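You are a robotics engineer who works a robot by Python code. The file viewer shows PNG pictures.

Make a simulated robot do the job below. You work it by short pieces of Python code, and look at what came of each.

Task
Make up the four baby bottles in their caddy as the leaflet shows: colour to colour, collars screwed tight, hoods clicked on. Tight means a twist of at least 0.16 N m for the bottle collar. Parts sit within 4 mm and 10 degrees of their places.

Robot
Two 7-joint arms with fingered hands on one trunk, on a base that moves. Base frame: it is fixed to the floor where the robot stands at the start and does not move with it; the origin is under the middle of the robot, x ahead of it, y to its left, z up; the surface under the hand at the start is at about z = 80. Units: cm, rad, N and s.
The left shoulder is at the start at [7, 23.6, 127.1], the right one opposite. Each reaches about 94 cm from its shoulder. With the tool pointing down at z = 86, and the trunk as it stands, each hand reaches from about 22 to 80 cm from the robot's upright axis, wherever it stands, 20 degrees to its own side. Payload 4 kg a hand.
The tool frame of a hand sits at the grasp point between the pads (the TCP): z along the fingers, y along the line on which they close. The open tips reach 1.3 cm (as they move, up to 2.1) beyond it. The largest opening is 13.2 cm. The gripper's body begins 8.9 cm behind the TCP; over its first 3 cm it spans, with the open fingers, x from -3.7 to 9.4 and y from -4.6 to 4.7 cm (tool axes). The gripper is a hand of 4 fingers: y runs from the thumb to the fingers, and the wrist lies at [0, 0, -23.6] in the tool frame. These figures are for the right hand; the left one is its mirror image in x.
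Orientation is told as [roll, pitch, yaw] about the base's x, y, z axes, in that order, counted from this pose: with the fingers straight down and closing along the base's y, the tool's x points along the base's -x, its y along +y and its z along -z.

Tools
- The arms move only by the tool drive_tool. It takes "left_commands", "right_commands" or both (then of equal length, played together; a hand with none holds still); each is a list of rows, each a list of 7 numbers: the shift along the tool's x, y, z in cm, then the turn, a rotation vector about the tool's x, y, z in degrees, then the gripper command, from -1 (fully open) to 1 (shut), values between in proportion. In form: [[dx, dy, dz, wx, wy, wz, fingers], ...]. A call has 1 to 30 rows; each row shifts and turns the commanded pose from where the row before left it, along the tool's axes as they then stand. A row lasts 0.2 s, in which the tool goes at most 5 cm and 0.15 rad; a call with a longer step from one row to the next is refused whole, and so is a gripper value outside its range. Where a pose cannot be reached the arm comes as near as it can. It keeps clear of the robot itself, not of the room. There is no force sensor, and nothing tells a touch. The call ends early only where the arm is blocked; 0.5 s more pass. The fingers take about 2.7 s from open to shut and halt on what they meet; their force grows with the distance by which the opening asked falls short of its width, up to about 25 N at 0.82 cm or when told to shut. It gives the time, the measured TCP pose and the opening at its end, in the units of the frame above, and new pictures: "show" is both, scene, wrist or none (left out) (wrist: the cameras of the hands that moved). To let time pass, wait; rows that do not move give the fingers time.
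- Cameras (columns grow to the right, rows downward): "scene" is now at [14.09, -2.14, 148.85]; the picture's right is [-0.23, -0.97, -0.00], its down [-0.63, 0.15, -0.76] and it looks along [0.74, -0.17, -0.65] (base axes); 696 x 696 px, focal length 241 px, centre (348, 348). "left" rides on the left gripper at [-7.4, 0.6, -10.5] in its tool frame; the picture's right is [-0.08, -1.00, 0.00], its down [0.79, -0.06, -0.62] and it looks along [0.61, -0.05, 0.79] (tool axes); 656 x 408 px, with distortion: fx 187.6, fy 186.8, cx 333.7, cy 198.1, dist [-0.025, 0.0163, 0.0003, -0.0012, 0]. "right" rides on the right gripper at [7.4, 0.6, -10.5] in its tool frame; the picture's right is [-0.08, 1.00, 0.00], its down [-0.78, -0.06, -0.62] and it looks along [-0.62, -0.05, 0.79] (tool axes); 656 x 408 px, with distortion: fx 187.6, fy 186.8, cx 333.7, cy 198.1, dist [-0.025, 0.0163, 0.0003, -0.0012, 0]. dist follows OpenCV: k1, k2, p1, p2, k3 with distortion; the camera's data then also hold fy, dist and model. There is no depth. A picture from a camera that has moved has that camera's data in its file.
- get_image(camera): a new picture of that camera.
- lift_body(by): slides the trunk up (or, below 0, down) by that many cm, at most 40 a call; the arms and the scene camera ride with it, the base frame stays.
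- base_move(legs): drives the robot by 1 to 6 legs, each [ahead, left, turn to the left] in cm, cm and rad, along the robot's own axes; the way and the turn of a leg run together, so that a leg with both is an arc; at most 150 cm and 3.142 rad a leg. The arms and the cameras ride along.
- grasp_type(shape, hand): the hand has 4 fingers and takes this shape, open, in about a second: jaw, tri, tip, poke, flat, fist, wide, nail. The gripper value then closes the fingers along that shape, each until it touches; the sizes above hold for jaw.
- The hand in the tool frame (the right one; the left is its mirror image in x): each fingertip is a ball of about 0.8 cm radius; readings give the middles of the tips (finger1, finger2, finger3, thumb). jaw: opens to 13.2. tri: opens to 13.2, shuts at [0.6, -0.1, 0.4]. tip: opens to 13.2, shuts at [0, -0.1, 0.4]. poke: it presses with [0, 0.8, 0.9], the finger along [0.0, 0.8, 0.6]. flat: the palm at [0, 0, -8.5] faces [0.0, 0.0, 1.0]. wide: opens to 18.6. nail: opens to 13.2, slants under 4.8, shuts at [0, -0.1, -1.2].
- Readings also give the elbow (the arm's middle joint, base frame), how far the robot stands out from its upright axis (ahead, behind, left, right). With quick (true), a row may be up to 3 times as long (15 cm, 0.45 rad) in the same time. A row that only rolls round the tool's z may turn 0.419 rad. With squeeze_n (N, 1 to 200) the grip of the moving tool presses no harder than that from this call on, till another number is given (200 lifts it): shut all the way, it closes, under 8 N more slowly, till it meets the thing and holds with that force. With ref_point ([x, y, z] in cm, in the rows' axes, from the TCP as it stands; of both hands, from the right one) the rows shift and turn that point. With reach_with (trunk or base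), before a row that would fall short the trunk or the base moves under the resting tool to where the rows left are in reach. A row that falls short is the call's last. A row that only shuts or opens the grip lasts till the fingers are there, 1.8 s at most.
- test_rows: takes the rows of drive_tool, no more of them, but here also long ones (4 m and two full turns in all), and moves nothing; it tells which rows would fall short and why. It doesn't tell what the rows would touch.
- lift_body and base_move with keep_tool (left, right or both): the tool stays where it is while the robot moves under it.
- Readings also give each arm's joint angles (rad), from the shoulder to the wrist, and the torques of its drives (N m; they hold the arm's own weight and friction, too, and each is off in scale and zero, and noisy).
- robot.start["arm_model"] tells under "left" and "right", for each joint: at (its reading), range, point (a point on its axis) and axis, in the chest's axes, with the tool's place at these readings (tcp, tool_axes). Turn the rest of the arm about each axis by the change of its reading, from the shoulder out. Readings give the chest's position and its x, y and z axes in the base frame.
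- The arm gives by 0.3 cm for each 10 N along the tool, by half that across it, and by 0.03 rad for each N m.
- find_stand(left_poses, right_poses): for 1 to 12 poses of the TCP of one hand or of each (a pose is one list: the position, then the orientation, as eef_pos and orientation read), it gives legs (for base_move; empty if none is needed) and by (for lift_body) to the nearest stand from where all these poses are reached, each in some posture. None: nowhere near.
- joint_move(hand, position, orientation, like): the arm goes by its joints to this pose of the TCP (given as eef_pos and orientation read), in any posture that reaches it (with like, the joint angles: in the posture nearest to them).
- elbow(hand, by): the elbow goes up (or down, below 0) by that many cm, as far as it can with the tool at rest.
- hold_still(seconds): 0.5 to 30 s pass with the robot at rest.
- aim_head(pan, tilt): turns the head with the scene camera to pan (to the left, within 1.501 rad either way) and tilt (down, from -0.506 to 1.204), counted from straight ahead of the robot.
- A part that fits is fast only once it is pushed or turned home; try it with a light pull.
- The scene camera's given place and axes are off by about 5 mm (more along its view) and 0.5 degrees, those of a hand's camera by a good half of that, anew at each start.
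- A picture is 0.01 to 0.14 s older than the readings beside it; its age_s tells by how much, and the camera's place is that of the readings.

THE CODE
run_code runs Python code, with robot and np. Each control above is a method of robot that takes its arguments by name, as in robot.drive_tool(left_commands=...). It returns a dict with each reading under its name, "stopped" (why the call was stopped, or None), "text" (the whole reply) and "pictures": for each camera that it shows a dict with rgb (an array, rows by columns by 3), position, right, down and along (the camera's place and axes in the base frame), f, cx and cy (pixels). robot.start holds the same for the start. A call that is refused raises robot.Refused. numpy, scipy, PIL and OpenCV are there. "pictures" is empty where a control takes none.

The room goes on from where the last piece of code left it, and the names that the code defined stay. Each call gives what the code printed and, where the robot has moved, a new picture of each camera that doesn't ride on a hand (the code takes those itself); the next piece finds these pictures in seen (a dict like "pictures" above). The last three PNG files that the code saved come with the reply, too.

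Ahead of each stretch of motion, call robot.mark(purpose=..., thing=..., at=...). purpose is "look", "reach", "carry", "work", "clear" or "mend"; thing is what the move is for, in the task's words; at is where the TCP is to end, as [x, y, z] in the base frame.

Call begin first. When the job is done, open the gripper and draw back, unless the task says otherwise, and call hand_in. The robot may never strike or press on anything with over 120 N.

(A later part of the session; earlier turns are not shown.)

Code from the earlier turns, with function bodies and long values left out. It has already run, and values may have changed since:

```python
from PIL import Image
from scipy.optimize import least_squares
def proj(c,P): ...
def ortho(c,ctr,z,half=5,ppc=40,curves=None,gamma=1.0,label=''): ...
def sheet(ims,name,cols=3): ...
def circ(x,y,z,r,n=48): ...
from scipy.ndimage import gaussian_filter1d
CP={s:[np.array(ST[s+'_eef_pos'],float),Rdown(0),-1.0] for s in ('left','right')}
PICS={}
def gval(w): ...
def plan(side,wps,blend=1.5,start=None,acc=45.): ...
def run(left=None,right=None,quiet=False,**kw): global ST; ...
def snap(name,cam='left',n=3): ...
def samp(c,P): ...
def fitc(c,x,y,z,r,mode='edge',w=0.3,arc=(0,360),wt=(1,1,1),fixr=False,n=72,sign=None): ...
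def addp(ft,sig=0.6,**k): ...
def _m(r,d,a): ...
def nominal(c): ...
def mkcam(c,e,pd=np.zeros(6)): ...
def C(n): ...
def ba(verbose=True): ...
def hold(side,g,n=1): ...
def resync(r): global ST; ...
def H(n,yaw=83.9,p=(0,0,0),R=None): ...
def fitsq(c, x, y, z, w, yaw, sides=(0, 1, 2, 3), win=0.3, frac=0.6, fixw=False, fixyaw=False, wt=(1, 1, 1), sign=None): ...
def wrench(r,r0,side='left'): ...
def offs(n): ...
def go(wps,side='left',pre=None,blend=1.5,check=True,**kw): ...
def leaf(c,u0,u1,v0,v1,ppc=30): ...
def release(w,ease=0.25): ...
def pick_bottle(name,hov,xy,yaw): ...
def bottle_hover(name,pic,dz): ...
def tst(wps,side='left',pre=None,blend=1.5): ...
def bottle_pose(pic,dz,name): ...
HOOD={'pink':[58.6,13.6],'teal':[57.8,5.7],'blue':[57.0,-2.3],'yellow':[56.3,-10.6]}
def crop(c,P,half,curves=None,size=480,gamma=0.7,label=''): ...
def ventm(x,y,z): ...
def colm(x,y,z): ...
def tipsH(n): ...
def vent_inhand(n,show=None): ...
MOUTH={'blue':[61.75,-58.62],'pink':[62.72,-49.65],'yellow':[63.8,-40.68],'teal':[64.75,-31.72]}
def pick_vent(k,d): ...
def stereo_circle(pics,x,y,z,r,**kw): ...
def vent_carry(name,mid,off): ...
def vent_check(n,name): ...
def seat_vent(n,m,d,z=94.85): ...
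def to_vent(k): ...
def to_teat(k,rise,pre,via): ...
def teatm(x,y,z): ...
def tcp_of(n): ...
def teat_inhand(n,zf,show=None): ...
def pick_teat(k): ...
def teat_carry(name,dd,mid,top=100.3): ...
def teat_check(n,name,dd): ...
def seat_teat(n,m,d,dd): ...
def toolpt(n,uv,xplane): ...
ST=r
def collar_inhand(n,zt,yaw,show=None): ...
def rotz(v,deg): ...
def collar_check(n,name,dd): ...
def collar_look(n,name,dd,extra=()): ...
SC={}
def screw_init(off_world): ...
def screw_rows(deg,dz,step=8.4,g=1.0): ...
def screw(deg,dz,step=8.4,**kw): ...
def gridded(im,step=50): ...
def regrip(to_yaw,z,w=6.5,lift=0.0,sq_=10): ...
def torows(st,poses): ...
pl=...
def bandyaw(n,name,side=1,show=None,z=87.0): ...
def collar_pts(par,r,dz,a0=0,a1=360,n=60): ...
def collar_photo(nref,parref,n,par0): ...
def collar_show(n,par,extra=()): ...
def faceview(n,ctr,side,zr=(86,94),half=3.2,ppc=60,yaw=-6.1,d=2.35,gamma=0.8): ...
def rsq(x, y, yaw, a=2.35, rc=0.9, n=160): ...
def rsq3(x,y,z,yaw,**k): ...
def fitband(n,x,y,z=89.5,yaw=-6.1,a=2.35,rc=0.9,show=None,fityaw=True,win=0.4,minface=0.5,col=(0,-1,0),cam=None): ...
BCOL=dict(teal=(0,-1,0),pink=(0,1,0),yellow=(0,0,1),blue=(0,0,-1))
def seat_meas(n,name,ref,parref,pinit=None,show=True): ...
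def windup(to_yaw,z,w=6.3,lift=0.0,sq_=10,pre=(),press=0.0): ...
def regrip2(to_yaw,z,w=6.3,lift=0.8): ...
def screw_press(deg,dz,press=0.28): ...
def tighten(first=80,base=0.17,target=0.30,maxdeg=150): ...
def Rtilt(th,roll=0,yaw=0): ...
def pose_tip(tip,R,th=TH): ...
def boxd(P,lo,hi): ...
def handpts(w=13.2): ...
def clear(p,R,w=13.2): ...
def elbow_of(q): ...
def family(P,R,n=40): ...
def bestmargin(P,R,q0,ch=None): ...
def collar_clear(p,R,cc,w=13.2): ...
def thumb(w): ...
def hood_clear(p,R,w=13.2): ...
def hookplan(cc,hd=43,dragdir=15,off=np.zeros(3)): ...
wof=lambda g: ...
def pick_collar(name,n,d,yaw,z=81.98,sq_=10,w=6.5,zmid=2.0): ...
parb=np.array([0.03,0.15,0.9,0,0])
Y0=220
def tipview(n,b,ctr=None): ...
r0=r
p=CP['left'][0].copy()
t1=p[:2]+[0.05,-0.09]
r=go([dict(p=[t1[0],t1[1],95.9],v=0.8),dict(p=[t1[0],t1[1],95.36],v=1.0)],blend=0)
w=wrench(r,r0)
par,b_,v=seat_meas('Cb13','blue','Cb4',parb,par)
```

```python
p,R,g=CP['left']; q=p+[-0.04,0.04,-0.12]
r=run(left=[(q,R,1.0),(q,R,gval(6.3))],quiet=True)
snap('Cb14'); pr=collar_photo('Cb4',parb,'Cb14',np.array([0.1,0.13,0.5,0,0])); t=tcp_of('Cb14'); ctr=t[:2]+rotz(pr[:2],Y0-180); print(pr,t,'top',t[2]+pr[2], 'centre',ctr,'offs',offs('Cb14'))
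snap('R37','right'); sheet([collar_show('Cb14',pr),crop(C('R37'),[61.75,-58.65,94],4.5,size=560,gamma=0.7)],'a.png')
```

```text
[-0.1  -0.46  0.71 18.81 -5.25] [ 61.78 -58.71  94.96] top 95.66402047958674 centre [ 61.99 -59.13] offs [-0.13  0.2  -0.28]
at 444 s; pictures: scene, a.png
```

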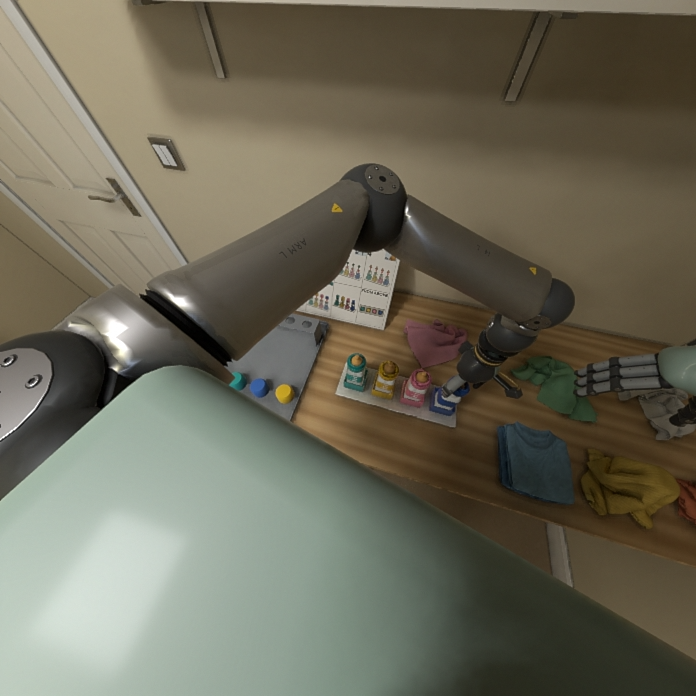

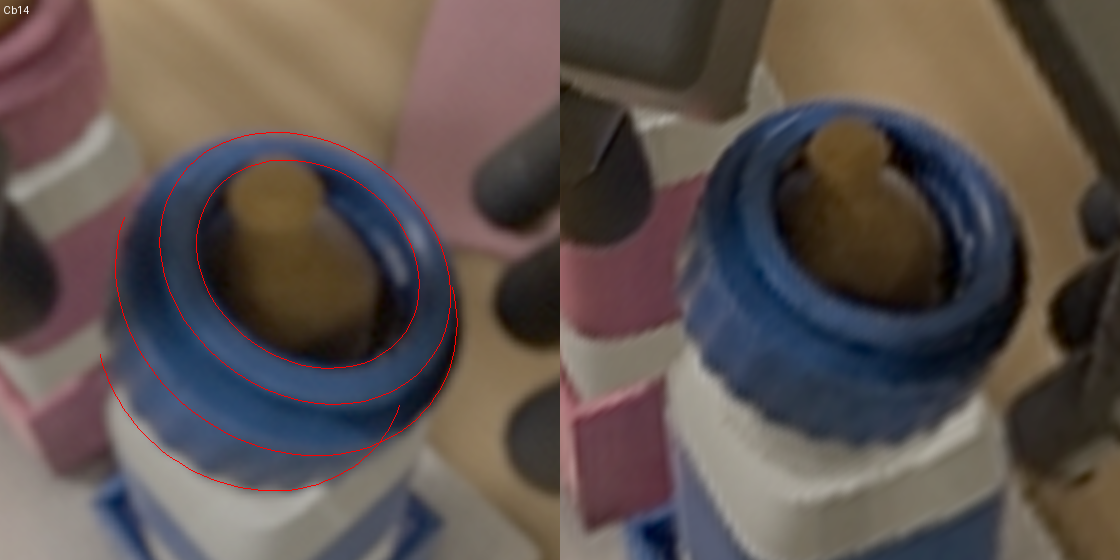

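```python
robot.mark(purpose='mend',thing='blue collar',at=[61.3,-58.0,94.6])
r1=ST; p,R,g=CP['left']; u=np.r_[rotz([1,0],125),0]
r=go([dict(p=p+u*0.1+[0,0,-0.4],v=2),dict(p=p+u*0.92+[0,0,-0.4],v=0.9)],blend=0); print(wrench(r,r1),r['left_fingertips'])
snap('Cb15'); t=tcp_of('Cb15'); 
best=None
for ini in ([0.1,-0.7,0.6,0,0],[0,-1.0,0.9,10,-3]):
    pr=collar_photo('Cb4',parb,'Cb15',np.array(ini,float)); print(pr,t,'top',t[2]+pr[2], 'centre',t[:2]+rotz(pr[:2],Y0-180))
snap('R38','right'); sheet([collar_show('Cb15',pr),crop(C('R38'),[61.75,-58.65,94],4.5,size=560,gamma=0.7)],'a.png')
```

```text
left t 445.0 pos [ 61.3  -58.06  94.67] yaw -140.0 err [-0.08  0.09 -0.17] [-0.32  0.03  0.03] w 6.39 stop None
   q [1.639, -0.098, -1.934, 1.435, -1.206, 0.112, 2.573] tq [22.31, 2.39, 8.46, -1.24, -0.04, -0.19, 0.19] chest z 134.28 elbow [63.92, -31.18, 135.43]
[-0.42  0.1  -0.23 -0.01 -0.1   0.02] [[-2.28, 3.94, 0.58], [0.02, 4.0, 0.48], [2.25, 3.96, 0.48], [0.05, -4.23, 0.34]]
[-0.08 -0.82  1.1  15.91 -5.  ] [ 61.27 -58.09  94.68] top 95.77882087795224 centre [ 61.73 -58.77]
[-0.08 -0.82  1.1  15.91 -5.  ] [ 61.27 -58.09  94.68] top 95.77878524516308 centre [ 61.73 -58.77]
at 445 s; pictures: scene, a.png
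```

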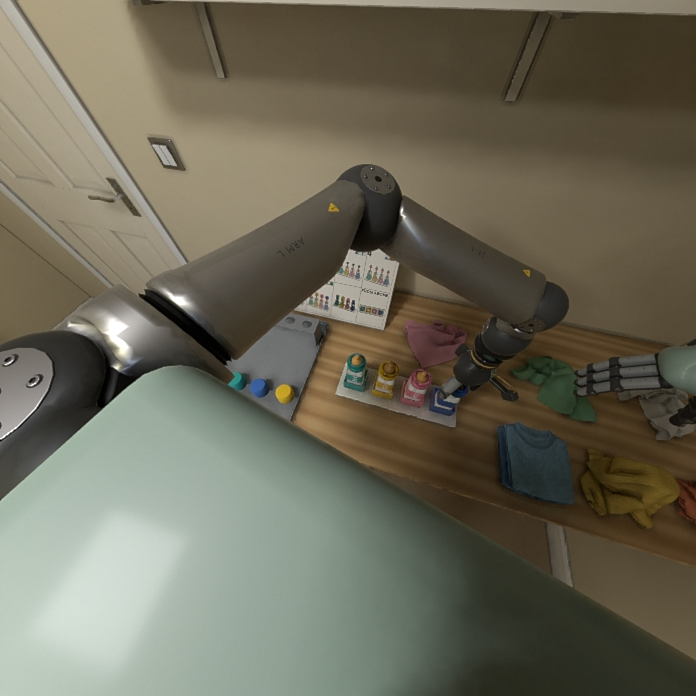

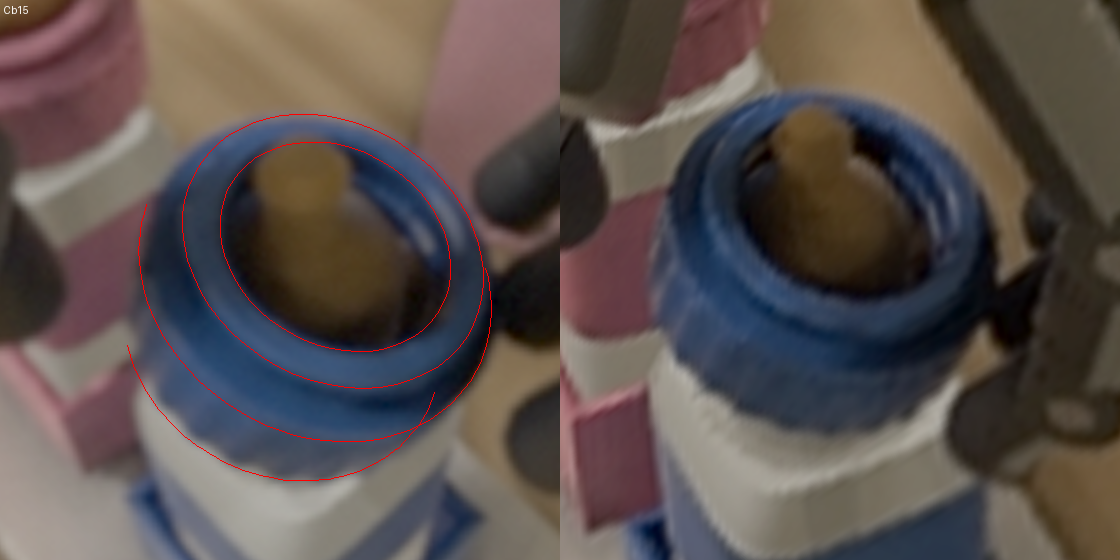

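```python
p,R,g=CP['left']; q=np.array([61.72,-58.62,95.25])
pp=plan('left',[dict(p=q,v=2.5)],blend=0)
r=run(left=pp+[(q,R,1.0)]*3,squeeze_n=5); print(r['left_fingertips'])
snap('Cb16'); t=tcp_of('Cb16'); pr=collar_photo('Cb4',parb,'Cb16',np.array([0,0,0.9,5,-3.])); print(pr,t,'top',t[2]+pr[2], 'centre',t[:2]+rotz(pr[:2],Y0-180))
snap('R39','right'); sheet([collar_show('Cb16',pr),crop(C('R39'),[61.75,-58.65,94],4.5,size=560,gamma=0.7)],'a.png')
```

```text
left t 447.4 pos [ 61.74 -58.5   95.04] yaw -140.0 err [ 0.02  0.12 -0.21] [-0.32  0.03  0.03] w 4.32 stop None
   q [1.644, -0.108, -1.932, 1.41, -1.211, 0.126, 2.559] tq [22.36, 1.64, 8.12, -1.22, 0.01, -0.16, 0.19] chest z 134.28 elbow [63.61, -31.04, 135.91]
[[-2.3, 2.23, 0.57], [-0.07, 3.37, 0.5], [2.3, 2.3, 0.6], [0.04, -3.64, 0.41]]
[ 0.09  0.11  0.2   1.77 -2.29] [ 61.68 -58.56  95.01] top 95.20997873004464 centre [ 61.67 -58.41]
at 447 s; pictures: scene, a.png
```

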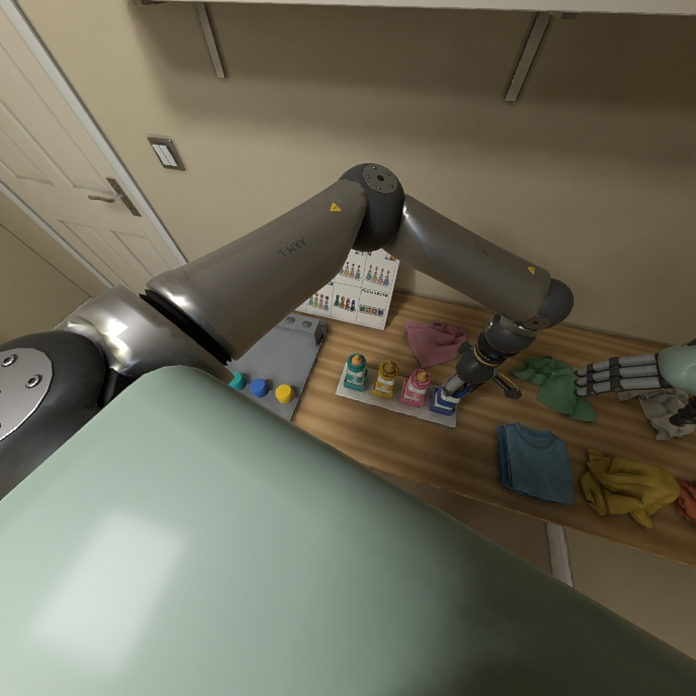

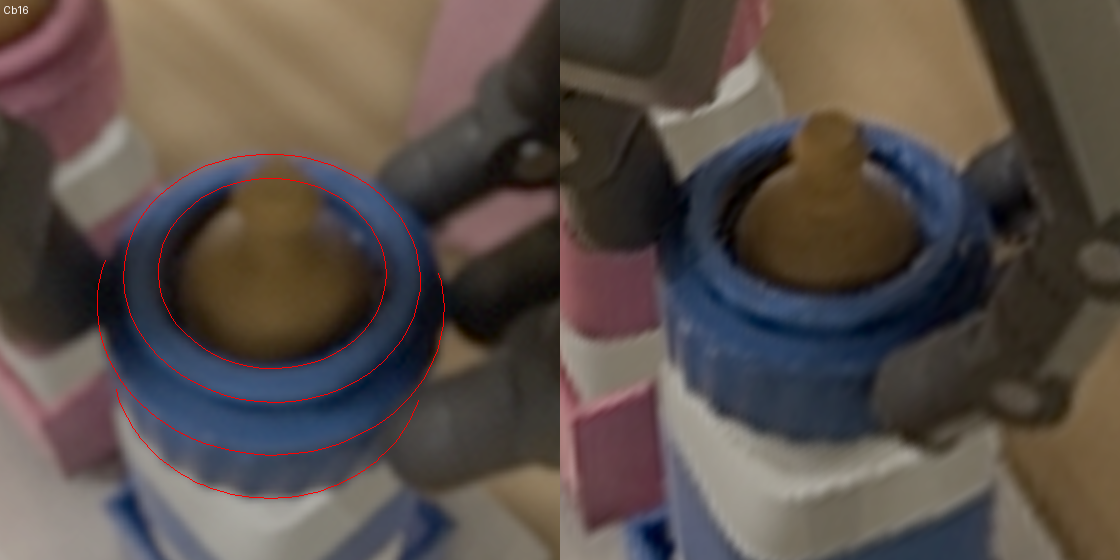

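```python
robot.mark(purpose='work',thing='blue collar',at=[61.75,-58.65,94.0])
p,R,g=CP['left']
SC.update(yaw=float(Y0),off=rotz([0.08,0.15],-180),ax=np.array([61.76,-58.62]),z=94.62,tot=0)
q=np.r_[SC['ax']-rotz(SC['off'],Y0),94.62]
r=run(left=[(p,R,gval(6.0)),(q,R,gval(6.0)),(q,R,1.0),(q,R,1.0),(q,R,1.0)],squeeze_n=10); SC['ref']=r; print(r['left_fingertips'])
r,w=screw_press(315,-0.27)
snap('Cb17'); t=tcp_of('Cb17'); print(t); snap('R40','right')
sheet([collar_show('Cb17',np.array([0.08,0.15,0.85,0,0])),crop(C('R40'),[61.75,-58.65,94],4.5,[circ(61.75,-58.6,94.92,2.2)],size=560,gamma=0.7)],'a.png')
```

```text
left t 450.8 pos [ 61.77 -58.67  94.31] yaw -140.0 err [-0.03  0.12 -0.31] [-0.32  0.03  0.03] w 4.3 stop None
   q [1.637, -0.12, -1.958, 1.393, -1.185, 0.129, 2.557] tq [22.4, 1.97, 8.21, -1.04, 0.04, -0.14, 0.19] chest z 134.5 elbow [63.52, -31.56, 135.67]
[[-2.25, 2.11, 0.65], [0.02, 3.17, 0.44], [2.35, 2.21, 0.47], [0.04, -3.64, 0.41]]
tot 315 yaw -95.0 zcmd 94.07 [61.91, -58.6, 93.81] F [ 4.87 -3.86 -9.6 ] t7 0.13 q7 -2.738 4.15 
[ 61.89 -58.68  93.79]
at 459 s; pictures: scene, a.png
```

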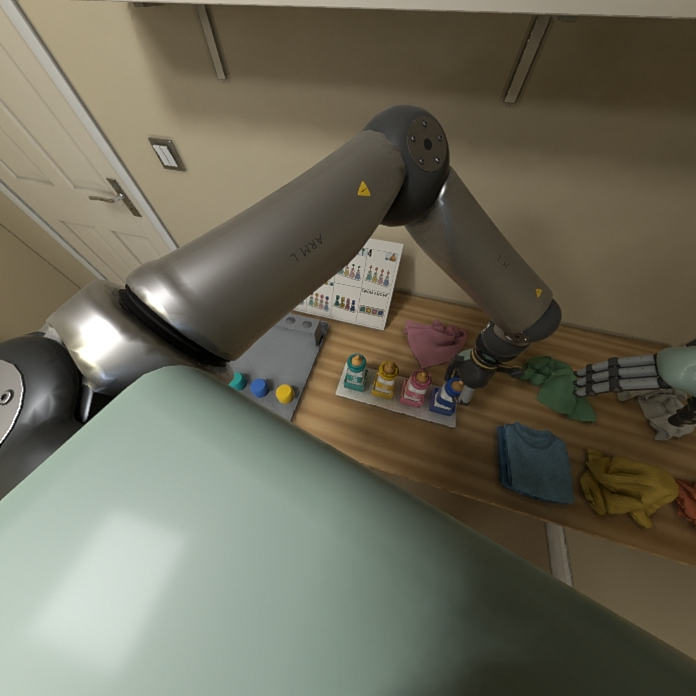

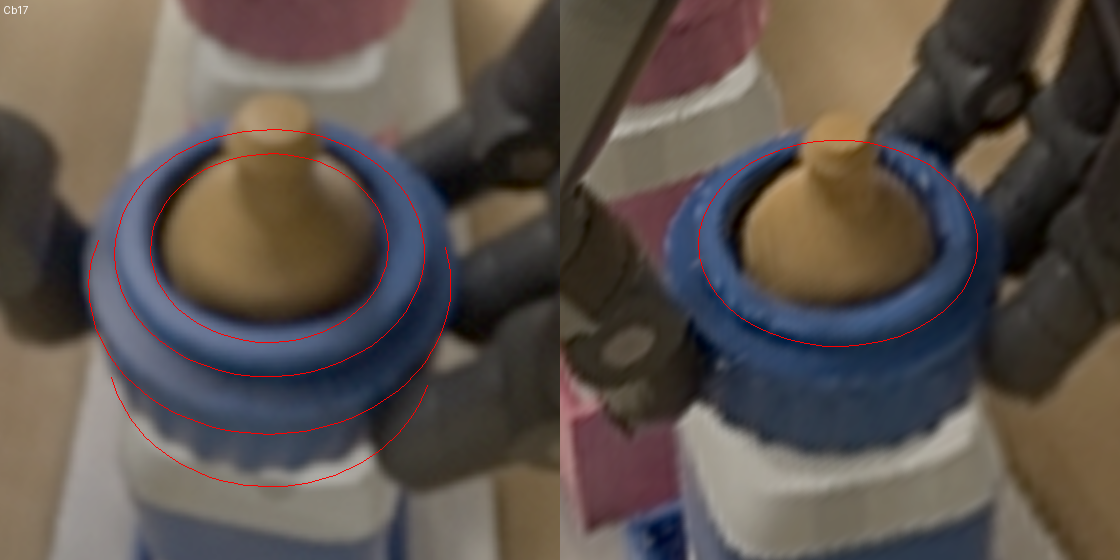

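```python
r=regrip2(225,94.27,lift=0.7)
r,w=screw(322,-0.34)
snap('Cb18'); t=tcp_of('Cb18'); print(t); snap('R41','right')
sheet([collar_show('Cb18',np.array([0.08,0.15,0.85,0,0])),crop(C('R41'),[61.75,-58.65,94],4.5,[circ(61.75,-58.6,94.65,2.2)],size=560,gamma=0.7)],'a.png')
```

```text
left t 466.3 pos [ 61.79 -58.73  93.96] yaw -135.0 err [-0.02  0.05 -0.31] [ 0.    0.08 -0.05] w 4.47 stop None
   q [1.58, -0.11, -1.887, 1.361, -1.26, 0.07, 2.597] tq [22.35, 1.2, 8.14, -0.58, -0.09, -0.08, 0.19] chest z 134.47 elbow [63.62, -31.38, 133.87]
[[-2.23, 1.88, 0.63], [0.02, 3.26, 0.44], [2.35, 2.43, 0.56], [0.0, -3.69, 0.4]]
tot 637 yaw -97 (lag -0.23) zcmd 93.93 [61.82, -58.72, 93.51] F [ 5.08 -1.19 -6.04] t7 0.10 q7 -2.81 w 4.24 
[ 61.73 -58.7   93.57]
at 475 s; pictures: scene, a.png
```

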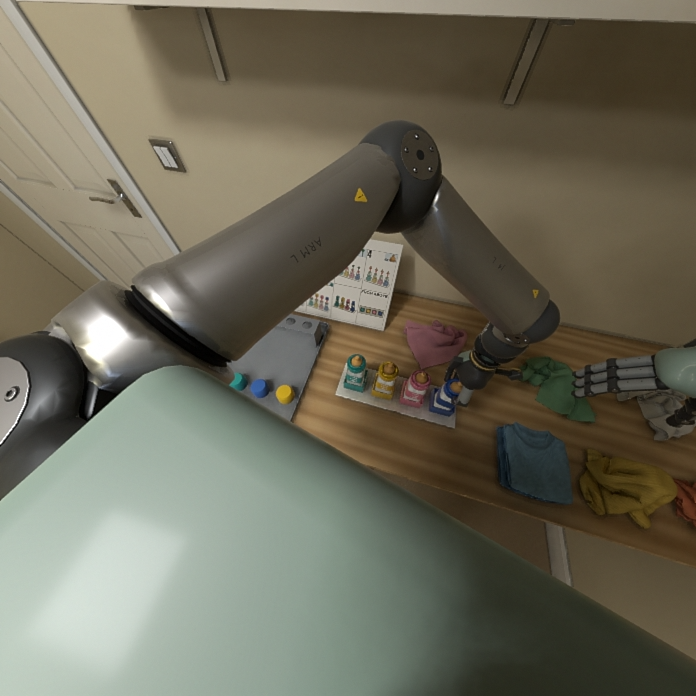

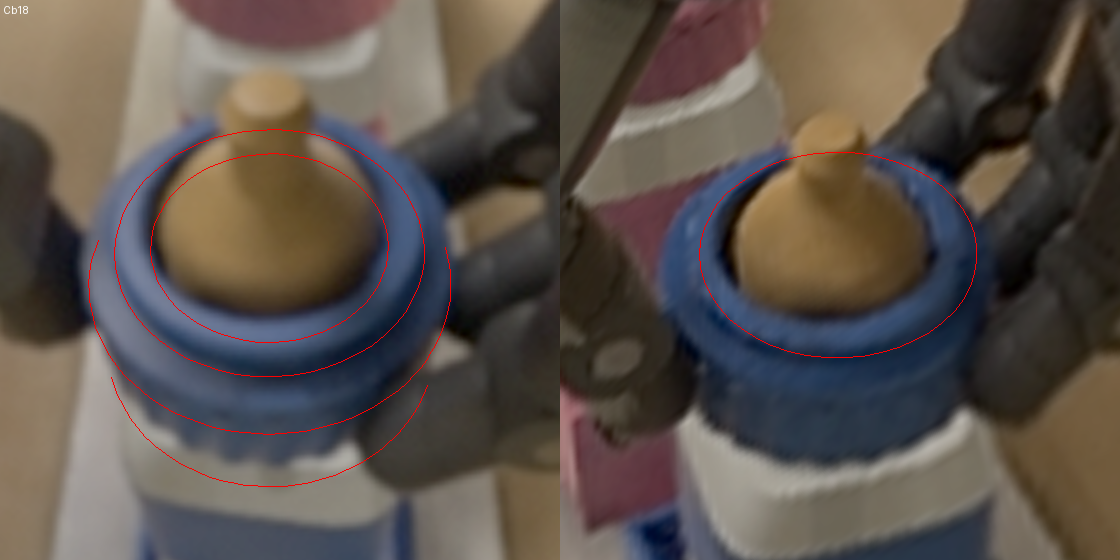

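```python
r=regrip2(175,94.1,lift=0.8)
T=tighten(first=80,target=0.33,maxdeg=200); print('torque',T, ST['left_fingertips'])
snap('Cb19'); sh=[]; v,e=fitband('Cb19',*MOUTH['blue'],z=89.05,yaw=-14,col=BCOL['blue'],show=sh); print(v,e); sheet(sh,'a.png')
```

```text
left t 481.5 pos [ 61.72 -58.67  93.61] yaw -185.4 err [ 0.05  0.09 -0.49] [-0.19 -0.16 -0.36] w 4.4 stop None
   q [1.6, -0.117, -1.93, 1.379, -1.215, 0.089, 1.745] tq [22.33, 1.95, 8.33, -0.84, 0.0, -0.17, 0.2] chest z 134.71 elbow [63.55, -31.36, 134.69]
[[-2.25, 2.06, 0.58], [-0.04, 3.37, 0.47], [2.3, 2.35, 0.6], [-0.08, -3.7, 0.47]]
tot 717 yaw 95 (lag 0.11) zcmd 94.04 [61.49, -58.39, 93.58] F [ 1.39 -2.08  0.01] t7 0.05 q7 0.50 w 4.25 
tot 737 yaw 75 (lag 0.52) zcmd 94.02 [61.65, -58.46, 93.7] F [ 2.39 -1.6  -1.16] t7 -0.18 q7 0.16 w 4.24 
torque 0.35 [[-2.29, 2.02, 0.41], [0.06, 3.18, 0.45], [2.35, 2.05, 0.44], [0.06, -3.49, 0.28]]
[ 61.72 -58.68 -15.23] 0.012210199472274221
at 485 s; pictures: scene, a.png
```

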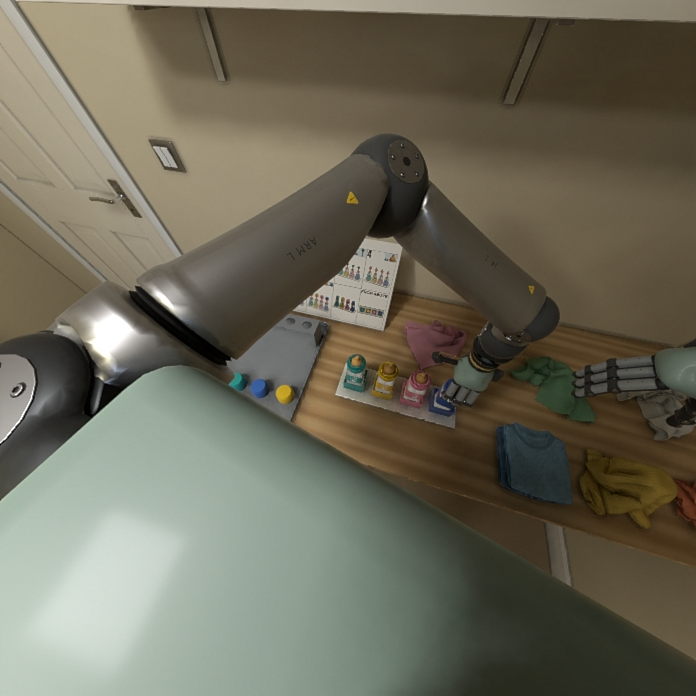

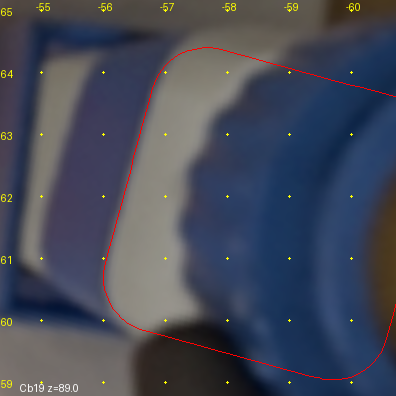

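```python
r,w=screw(-12,0.05,step=4.0)
snap('Cb20'); snap('R42','right'); snap('S26','scene'); sh=[]; v,e=fitband('Cb20',*MOUTH['blue'],z=89.05,col=BCOL['blue']); print(v,e)
sh.append(ortho(C('R42'),(61,-58),80.9,11,22,curves=[pl],gamma=0.7))
def hoodcv(x,y,zb=80.4,H_=4.3,rb=2.55,rt=2.2): return [circ(x,y,zb,rb),circ(x,y,zb+H_,rt)]
for n,k in (('Cy','yellow'),('Ct12','yellow'),('Cb3','pink'),('Cb3','blue'),('Cyu','yellow')):
    sh.append(crop(C(n),[*HOOD[k][:2],82.5],4.2,hoodcv(*HOOD[k][:2]),size=484,gamma=0.6,label=n))
sheet(sh,'a.png')
cands=[]
for n,c in PICS.items():
    try:
        cc_=C(n); P_=np.array([88,-10,95.]); uv=proj(cc_,P_[None])[0]; D=np.linalg.norm(cc_['position']-P_)
        if c['cam']=='left' and 60<uv[0]<600 and 40<uv[1]<300 and (P_-cc_['position'])@cc_['along']>0: cands.append((round(D,1),n))
    except Exception as e: pass
print(sorted(cands)[:12])
```

```text
tot 725 yaw 87 (lag -0.25) zcmd 94.07 [61.5, -58.46, 93.62] F [ 3.05 -1.07 -0.76] t7 0.15 q7 0.33 w 4.23 
[ 61.59 -58.69  -6.77] 0.011114507930477495
[(np.float64(11.7), 'V4d'), (np.float64(11.7), 'V4g'), (np.float64(12.9), 'V4h'), (np.float64(16.0), 'V3h'), (np.float64(18.4), 'V4u'), (np.float64(19.7), 'V2x'), (np.float64(20.0), 'V2h'), (np.float64(20.0), 'V2u'), (np.float64(20.3), 'V3u'), (np.float64(23.9), 'N0'), (np.float64(36.3), 'L12'), (np.float64(39.5), 'Tt2')]
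at 486 s; pictures: scene, a.png
```

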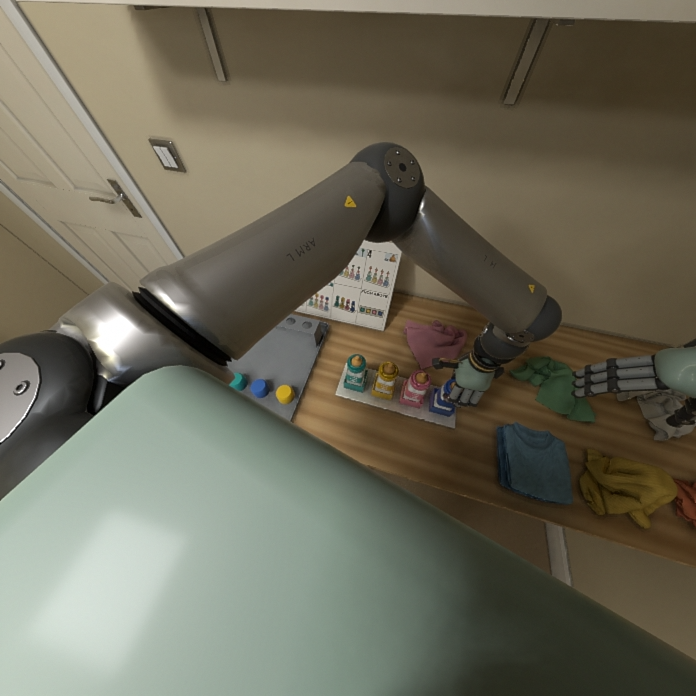

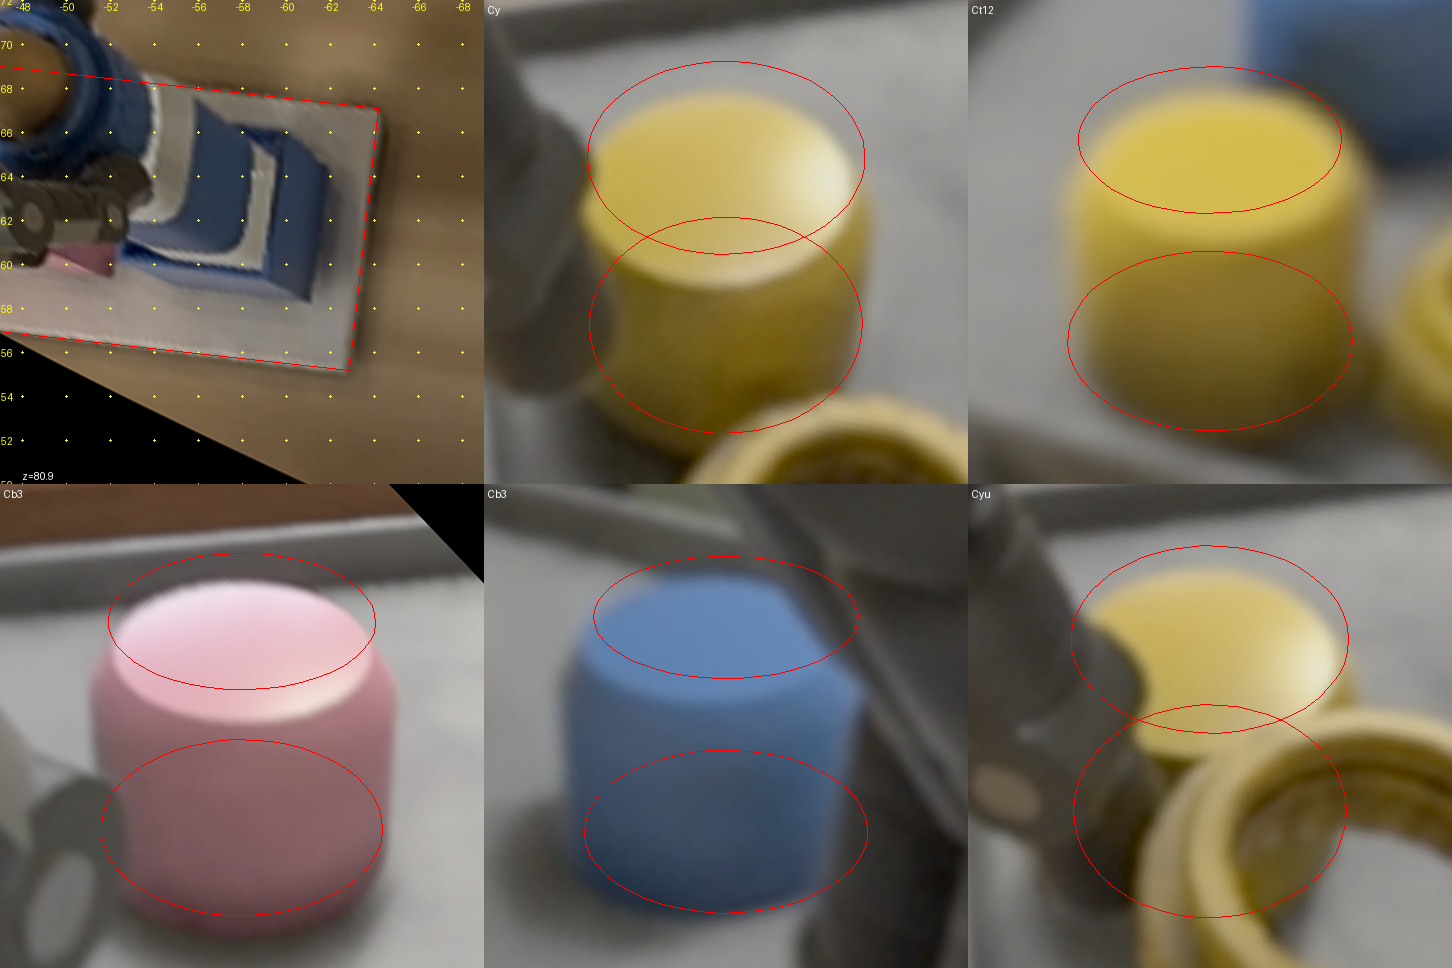

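```python
def hood_top(n,k,z,xy=None,r=2.15,w=0.6,**kw):
    xy=HOOD[k][:2] if xy is None else xy
    return fitc(C(n),xy[0],xy[1],z,r,w=w,**kw)
for k,ns in (('yellow',('Cy','Cyu','Ct12','Cb3','S26')),('pink',('Cb3','Ct','L2')),('blue',('Cb3','Cy','S26')),('teal',('S26','L2'))):
    for n in ns:
        try:
            c_=C(n); out=[]
            for z in (84.3,84.6):
                v,e=hood_top(n,k,z,xy=np.array(HOOD[k][:2])+[0.25,0],wt=(1,0.3,0.3),sign=(-1,0,0)); out.append((v,round(e,3)))
            print(k,n,np.round(c_['position'],0),out)
        except Exception as e: print(k,n,e)
ims=[]
for n in ('V4h','V3h','V2h','N0'):
    ims.append(Image.fromarray((255*(PICS[n]['rgb']/255.)**0.7).astype(np.uint8)).rotate(180))
sheet(ims,'a.png',2)
```

```text
yellow Cy [ 68. -15.  97.] [(array([ 56.55, -10.85,  84.3 ,   2.15]), np.float64(0.012)), (array([ 56.83, -10.94,  84.6 ,   2.09]), np.float64(0.013))]
yellow Cyu [ 69. -15.  97.] [(array([ 56.37, -10.76,  84.3 ,   2.16]), np.float64(0.016)), (array([ 56.67, -10.86,  84.6 ,   2.1 ]), np.float64(0.015))]
yellow Ct12 [ 65. -39. 105.] [(array([ 56.55, -10.74,  84.3 ,   2.2 ]), np.float64(0.029)), (array([ 56.68, -11.16,  84.6 ,   2.17]), np.float64(0.033))]
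yellow Cb3 [78.  8. 97.] [(array([ 56.53, -10.94,  84.3 ,   2.18]), np.float64(0.03)), (array([ 57.06, -10.5 ,  84.6 ,   2.13]), np.float64(0.035))]
yellow S26 [ 32. -35. 153.] [(array([ 56.72, -10.67,  84.3 ,   2.23]), np.float64(0.026)), (array([ 56.61, -10.77,  84.6 ,   2.22]), np.float64(0.029))]
pink Cb3 [78.  8. 97.] [(array([58.9 , 13.5 , 84.3 ,  2.16]), np.float64(0.029)), (array([59.37, 13.36, 84.6 ,  2.1 ]), np.float64(0.028))]
numpy/_core/fromnumeric.py:3860: RuntimeWarning: Mean of empty slice.
  return _methods._mean(a, axis=axis, dtype=dtype,
numpy/_core/_methods.py:144: RuntimeWarning: invalid value encountered in scalar divide
  ret = ret.dtype.type(ret / rcount)
pink Ct [69. 27. 97.] [(array([58.85, 13.6 , 84.3 ,  2.15]), np.float64(nan)), (array([58.85, 13.6 , 84.6 ,  2.15]), np.float64(nan))]
pink L2 [53.  1. 99.] [(array([58.85, 13.6 , 84.3 ,  2.15]), np.float64(nan)), (array([58.85, 13.6 , 84.6 ,  2.15]), np.float64(nan))]
blue Cb3 [78.  8. 97.] [(array([57.19, -2.58, 84.3 ,  2.17]), np.float64(0.039)), (array([57.69, -2.34, 84.6 ,  2.12]), np.float64(0.035))]
blue Cy [ 68. -15.  97.] [(array([57.23, -2.49, 84.3 ,  2.08]), np.float64(0.013)), (array([57.49, -2.79, 84.6 ,  2.04]), np.float64(0.012))]
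blue S26 [ 32. -35. 153.] [(array([57.37, -2.23, 84.3 ,  2.18]), np.float64(0.045)), (array([57.25, -2.37, 84.6 ,  2.18]), np.float64(0.049))]
teal S26 [ 32. -35. 153.] [(array([58.2 ,  5.84, 84.3 ,  2.23]), np.float64(0.058)), (array([58.08,  5.66, 84.6 ,  2.22]), np.float64(0.06))]
teal L2 [53.  1. 99.] [(array([57.52,  5.55, 84.3 ,  2.62]), np.float64(0.03)), (array([57.42,  5.79, 84.6 ,  2.86]), np.float64(0.038))]
at 486 s; pictures: a.png
```

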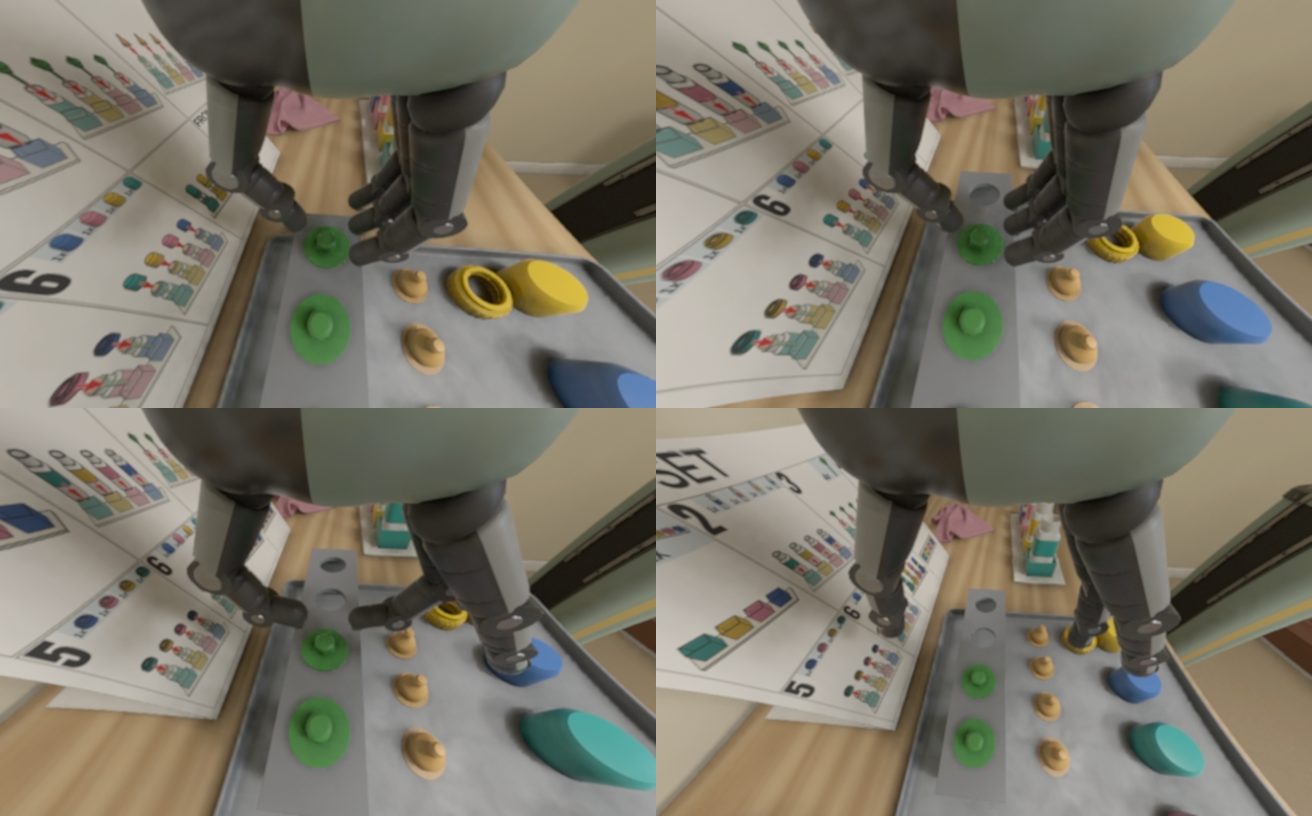

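```python
HOOD.update(yellow=[56.6,-10.8],blue=[57.3,-2.45],teal=[58.15,5.75],pink=[58.95,13.55])
def to_hood(k,p0,yaw=84,zh=86.6):
    h=HOOD[k]; w=[dict(p=[p0[0],p0[1],100.4],v=14)]
    if p0[1]<-45: w.append(dict(p=[64,-42,100.8],yaw=yaw,v=28))
    w+=[dict(p=[66,-25,100.0],yaw=yaw,v=28,g=gval(6.8))]
    if k=='yellow': w+=[dict(p=[62,-14,92],v=24),dict(p=[h[0]+1.5,h[1]-0.5,88.3],v=18)]
    elif k=='blue': w+=[dict(p=[63.5,-11,93.5],v=26),dict(p=[h[0]+1.2,h[1]-1.5,88.8],v=20)]
    else: w+=[dict(p=[64.5,-9,94],v=28),dict(p=[h[0]+1.0,h[1]-2.5,89.2],v=24)]
    return w+[dict(p=[h[0],h[1],zh],v=10)]
def to_bottle(k,p0,tg,zend=100.9):
    w=[dict(p=p0+[0.2,0,3.0 if p0[2]<85 else 0.8],v=10)]
    if k=='yellow': w+=[dict(p=[62,-13,91.5],v=20)]
    elif k=='blue': w+=[dict(p=[60,-4.5,90],v=20),dict(p=[64.5,-12,94.5],v=24)]
    else: w+=[dict(p=[p0[0]+2,p0[1]-3,90.3],v=20),dict(p=[65,-10,95],v=26)]
    w+=[dict(p=[67,-23,101.5],v=24)]
    if k!='teal': w+=[dict(p=[65.5,-31,102.3],v=24)]
    return w+[dict(p=[tg[0],tg[1],102.2],v=22 if k!='teal' else 16),dict(p=[tg[0],tg[1],zend],v=7)]
p0=CP['left'][0].copy()
for k in ('blue','pink','yellow','teal'):
    h=HOOD[k]; w=to_hood(k,p0)+[dict(p=[h[0],h[1],83.3],v=5)]
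    print(k,tst(w,blend=1.0),'|',tst(w+to_bottle(k,np.array([h[0],h[1],83.3]),MOUTH[k]),blend=0.7))
sheet([ortho(C('S26'),(57,-3),81.6,13,24,gamma=0.7),ortho(C('Cb3'),(57,3),81.6,15,21,gamma=0.7)],'a.png')
```

```text
blue every row is in reach | every row is in reach
pink every row is in reach | every row is in reach
yellow every row is in reach | every row is in reach
teal every row is in reach | every row is in reach
at 486 s; pictures: scene, a.png
```

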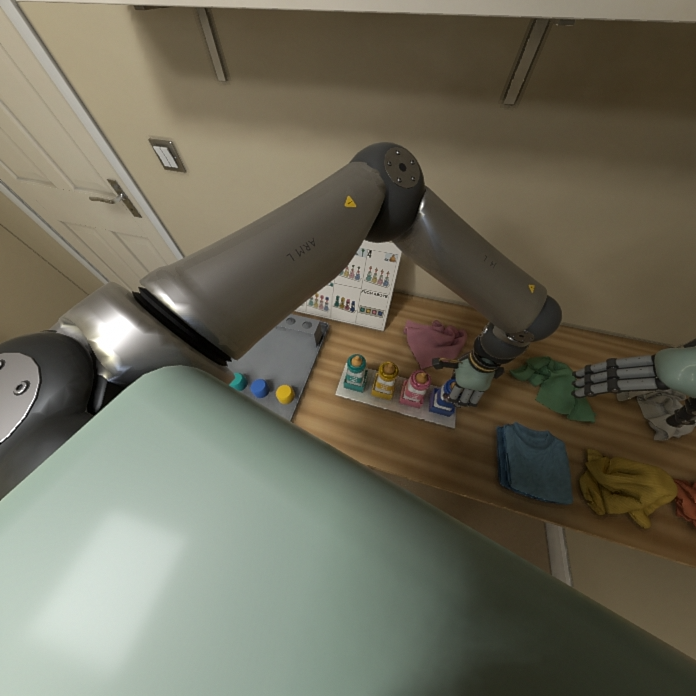

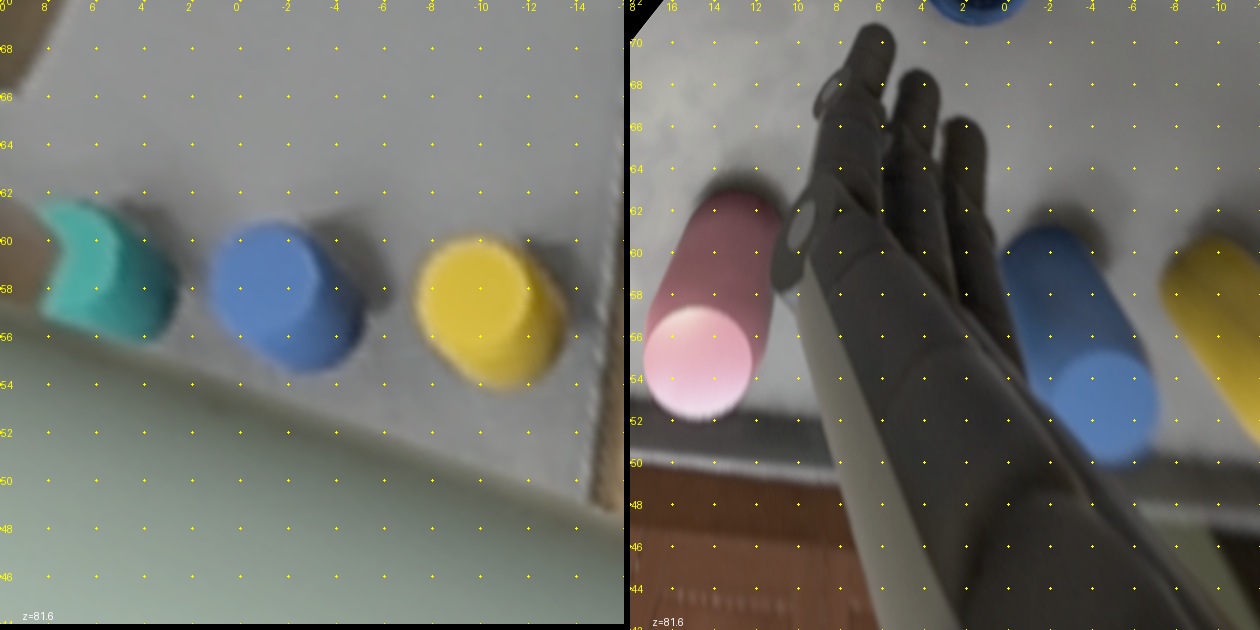

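```python
def hood_fit(n,x,y,z=84.35,show=None,cam=None,w=0.5,r=2.15):
    c_=cam or C(n); v,e=fitc(c_,x,y,z,r,w=w,wt=(1,0.3,0.3),sign=(-1,0,0)); print(n,'hood top',v,'%.3f'%e)
    if show is not None: show.append(crop(c_,[v[0],v[1],z-1.5],4.2,[circ(*v),circ(v[0],v[1],z-3.95,2.65)],size=520,gamma=0.6,label=n))
    return v
robot.mark(purpose='clear',thing='blue collar',at=[p0[0],p0[1],100.4])
r=run(left=release(6.4,0.05),quiet=True)
robot.mark(purpose='reach',thing='blue hood',at=[*HOOD['blue'],83.1])
r=go(to_hood('blue',p0),blend=1.0)
snap('Hb'); sh=[]; d=hood_fit('Hb',*HOOD['blue'],show=sh); print(offs('Hb')); sheet(sh,'a.png')
```

```text
left t 492.7 pos [57.38 -2.38 85.75] yaw 84.1 err [ 0.08  0.07 -0.85] [-0.29 -0.03  0.05] w 6.71 stop None
   q [1.567, 1.613, -2.285, 2.21, -0.953, -0.4, -0.878] tq [7.59, 0.65, 6.34, 2.93, -0.15, -0.18, 0.21] chest z 134.82 elbow [45.92, 18.78, 132.98]
Hb hood top [57.46 -2.68 84.35  2.3 ] 0.052
[ 0.13  0.1  -0.81]
at 493 s; pictures: scene, a.png
```

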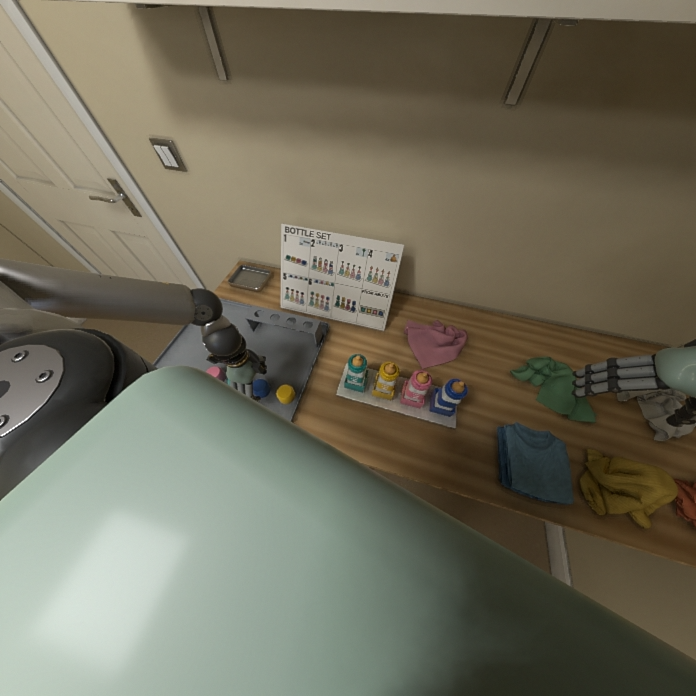

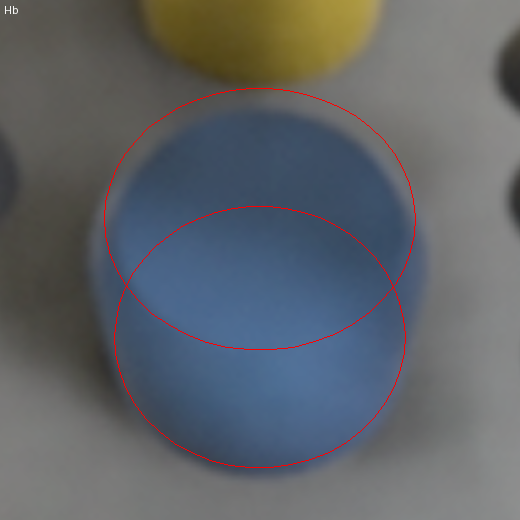

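```python
from scipy.spatial import ConvexHull
HP=dict(rb=2.65,zs=0.95,rt=2.15,H=3.95)
def hood_pts(par,hp,n=72):
    return np.concatenate([collar_pts(par,hp['rt'],0,0,360-360/n,n),collar_pts(par,hp['rb'],-hp['zs'],0,360-360/n,n),collar_pts(par,hp['rb'],-hp['H'],0,360-360/n,n)])
def vframe(c,P):
    d=np.array(P)-c['position']; D=np.linalg.norm(d); d/=D; r=np.cross(d,[0,0,1.]); r/=np.linalg.norm(r); return D,d,r,np.cross(d,r)
def vproj(c,fr,X):
    D,d,r,dn=fr; e=X-c['position']; t=D/(e@d); return np.stack([(e@r)*t,(e@dn)*t],1)
HCOL=dict(teal=(0,-1,0),pink=(0,1,0),yellow=(0,0,1),blue=(0,0,-1))
def hood_sil(c,par,k,free=(0,1),hp=None,fithp=(),win=0.45,show=None,label='',mask=None,prior=None):
    hp=dict(hp or HP); par=np.array(par,float); P0=par[:3]-[0,0,2]; fr=vframe(c,P0); col=np.array(HCOL[k],float); par_in=par.copy()
    def hull(par,hp):
        q=vproj(c,fr,hood_pts(par,hp)); return q[ConvexHull(q).vertices]
    def support(q,ang):   # radial extent of the hull along directions ang from ctr
        a=np.arctan2(*(q-ctr).T[::-1]); o=np.argsort(a); q=q[o]-ctr; a=a[o]; i=np.searchsorted(a,ang)%len(a); A=q[i-1];B=q[i]; u=np.stack([np.cos(ang),np.sin(ang)],1)
        cr=lambda x,y:x[:,0]*y[:,1]-x[:,1]*y[:,0]
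        return cr(A,B-A)/cr(u,B-A)
    ctr=hull(par,hp).mean(0); ang=np.linspace(-np.pi,np.pi,120,endpoint=False)+1e-3
    if mask is not None: ang=ang[mask(np.degrees(ang))]
    for it in range(4):
        r0_=support(hull(par,hp),ang); rr=np.linspace(-win-0.25,win+0.25,71); R_=r0_[:,None]+rr
        X=P0+(ctr[0]+np.cos(ang)[:,None]*R_)[...,None]*fr[2]+(ctr[1]+np.sin(ang)[:,None]*R_)[...,None]*fr[3]
        I=samp(c,X); S=I@col/(I[:,:,0]+16)*50
        G=np.nan_to_num(-gaussian_filter1d(S,0.05/(rr[1]-rr[0]),axis=1,order=1,mode='nearest')); G[:,np.abs(rr)>win]=0
        kk=G.argmax(1); s=G.max(1); ok=s>0.35*np.median(s); Rm=R_[np.arange(len(ang)),kk]
        def unpack(v):
            p=par.copy(); p[list(free)]=v[:len(free)]; h=dict(hp); h.update({kx:v[len(free)+i] for i,kx in enumerate(fithp)}); return p,h
        def f(v):
            p,h=unpack(v); e=(support(hull(p,h),ang)-Rm)[ok]
            return e if prior is None else np.r_[e,(p-par_in)*np.array(prior)]
        so=least_squares(f,np.r_[par[list(free)],[hp[kx] for kx in fithp]],loss='cauchy',f_scale=0.04,diff_step=None,x_scale=1.0,jac='2-point'); par,hp=unpack(so.x); win=max(0.15,win*0.65)
    if show is not None:
        q=hull(par,hp); q=np.r_[q,q[:1]]; X=P0+q[:,:1]*fr[2]+q[:,1:]*fr[3]
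        show.append(crop(c,P0,4.2,[X,collar_pts(par,hp['rt'],0)],size=520,gamma=0.6,label=label))
    return par,hp,np.median(np.abs(so.fun))
sh=[]
for n,k in (('Cb3','pink'),('Hb','blue'),('Ct12','yellow')):
    print(n,k,hood_sil(C(n),[*HOOD[k],84.35,0,0],k,fithp=('rb','zs','rt'),show=sh,label=n))
for n,k in (('Cb3','pink'),('Hb','blue'),('Ct12','yellow')):
    print(n,k,hood_sil(C(n),[*HOOD[k],84.35,0,0],k,show=sh,label=n))
sheet(sh,'a.png')
```

```text
Cb3 pink (array([59.19, 13.46, 84.35,  0.  ,  0.  ]), {'rb': np.float64(2.4787012241556456), 'zs': np.float64(0.5699963723764717), 'rt': np.float64(2.258538282996666), 'H': 3.95}, np.float64(0.022857188532221073))
Hb blue (array([57.48, -2.56, 84.35,  0.  ,  0.  ]), {'rb': np.float64(2.6405157515774516), 'zs': np.float64(1.392211765292229), 'rt': np.float64(2.001994536037672), 'H': 3.95}, np.float64(0.03223943359542791))
Ct12 yellow (array([ 56.55, -11.05,  84.35,   0.  ,   0.  ]), {'rb': np.float64(2.2912847622312014), 'zs': np.float64(0.09636795058951317), 'rt': np.float64(2.5648676743095113), 'H': 3.95}, np.float64(0.05171428898810815))
Cb3 pink (array([58.96, 13.42, 84.35,  0.  ,  0.  ]), {'rb': 2.65, 'zs': 0.95, 'rt': 2.15, 'H': 3.95}, np.float64(0.045436856959110816))
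Hb blue (array([57.54, -2.42, 84.35,  0.  ,  0.  ]), {'rb': 2.65, 'zs': 0.95, 'rt': 2.15, 'H': 3.95}, np.float64(0.04918023076660205))
Ct12 yellow (array([ 56.52, -10.56,  84.35,   0.  ,   0.  ]), {'rb': 2.65, 'zs': 0.95, 'rt': 2.15, 'H': 3.95}, np.float64(0.07556893182221303))
at 493 s; pictures: a.png
```

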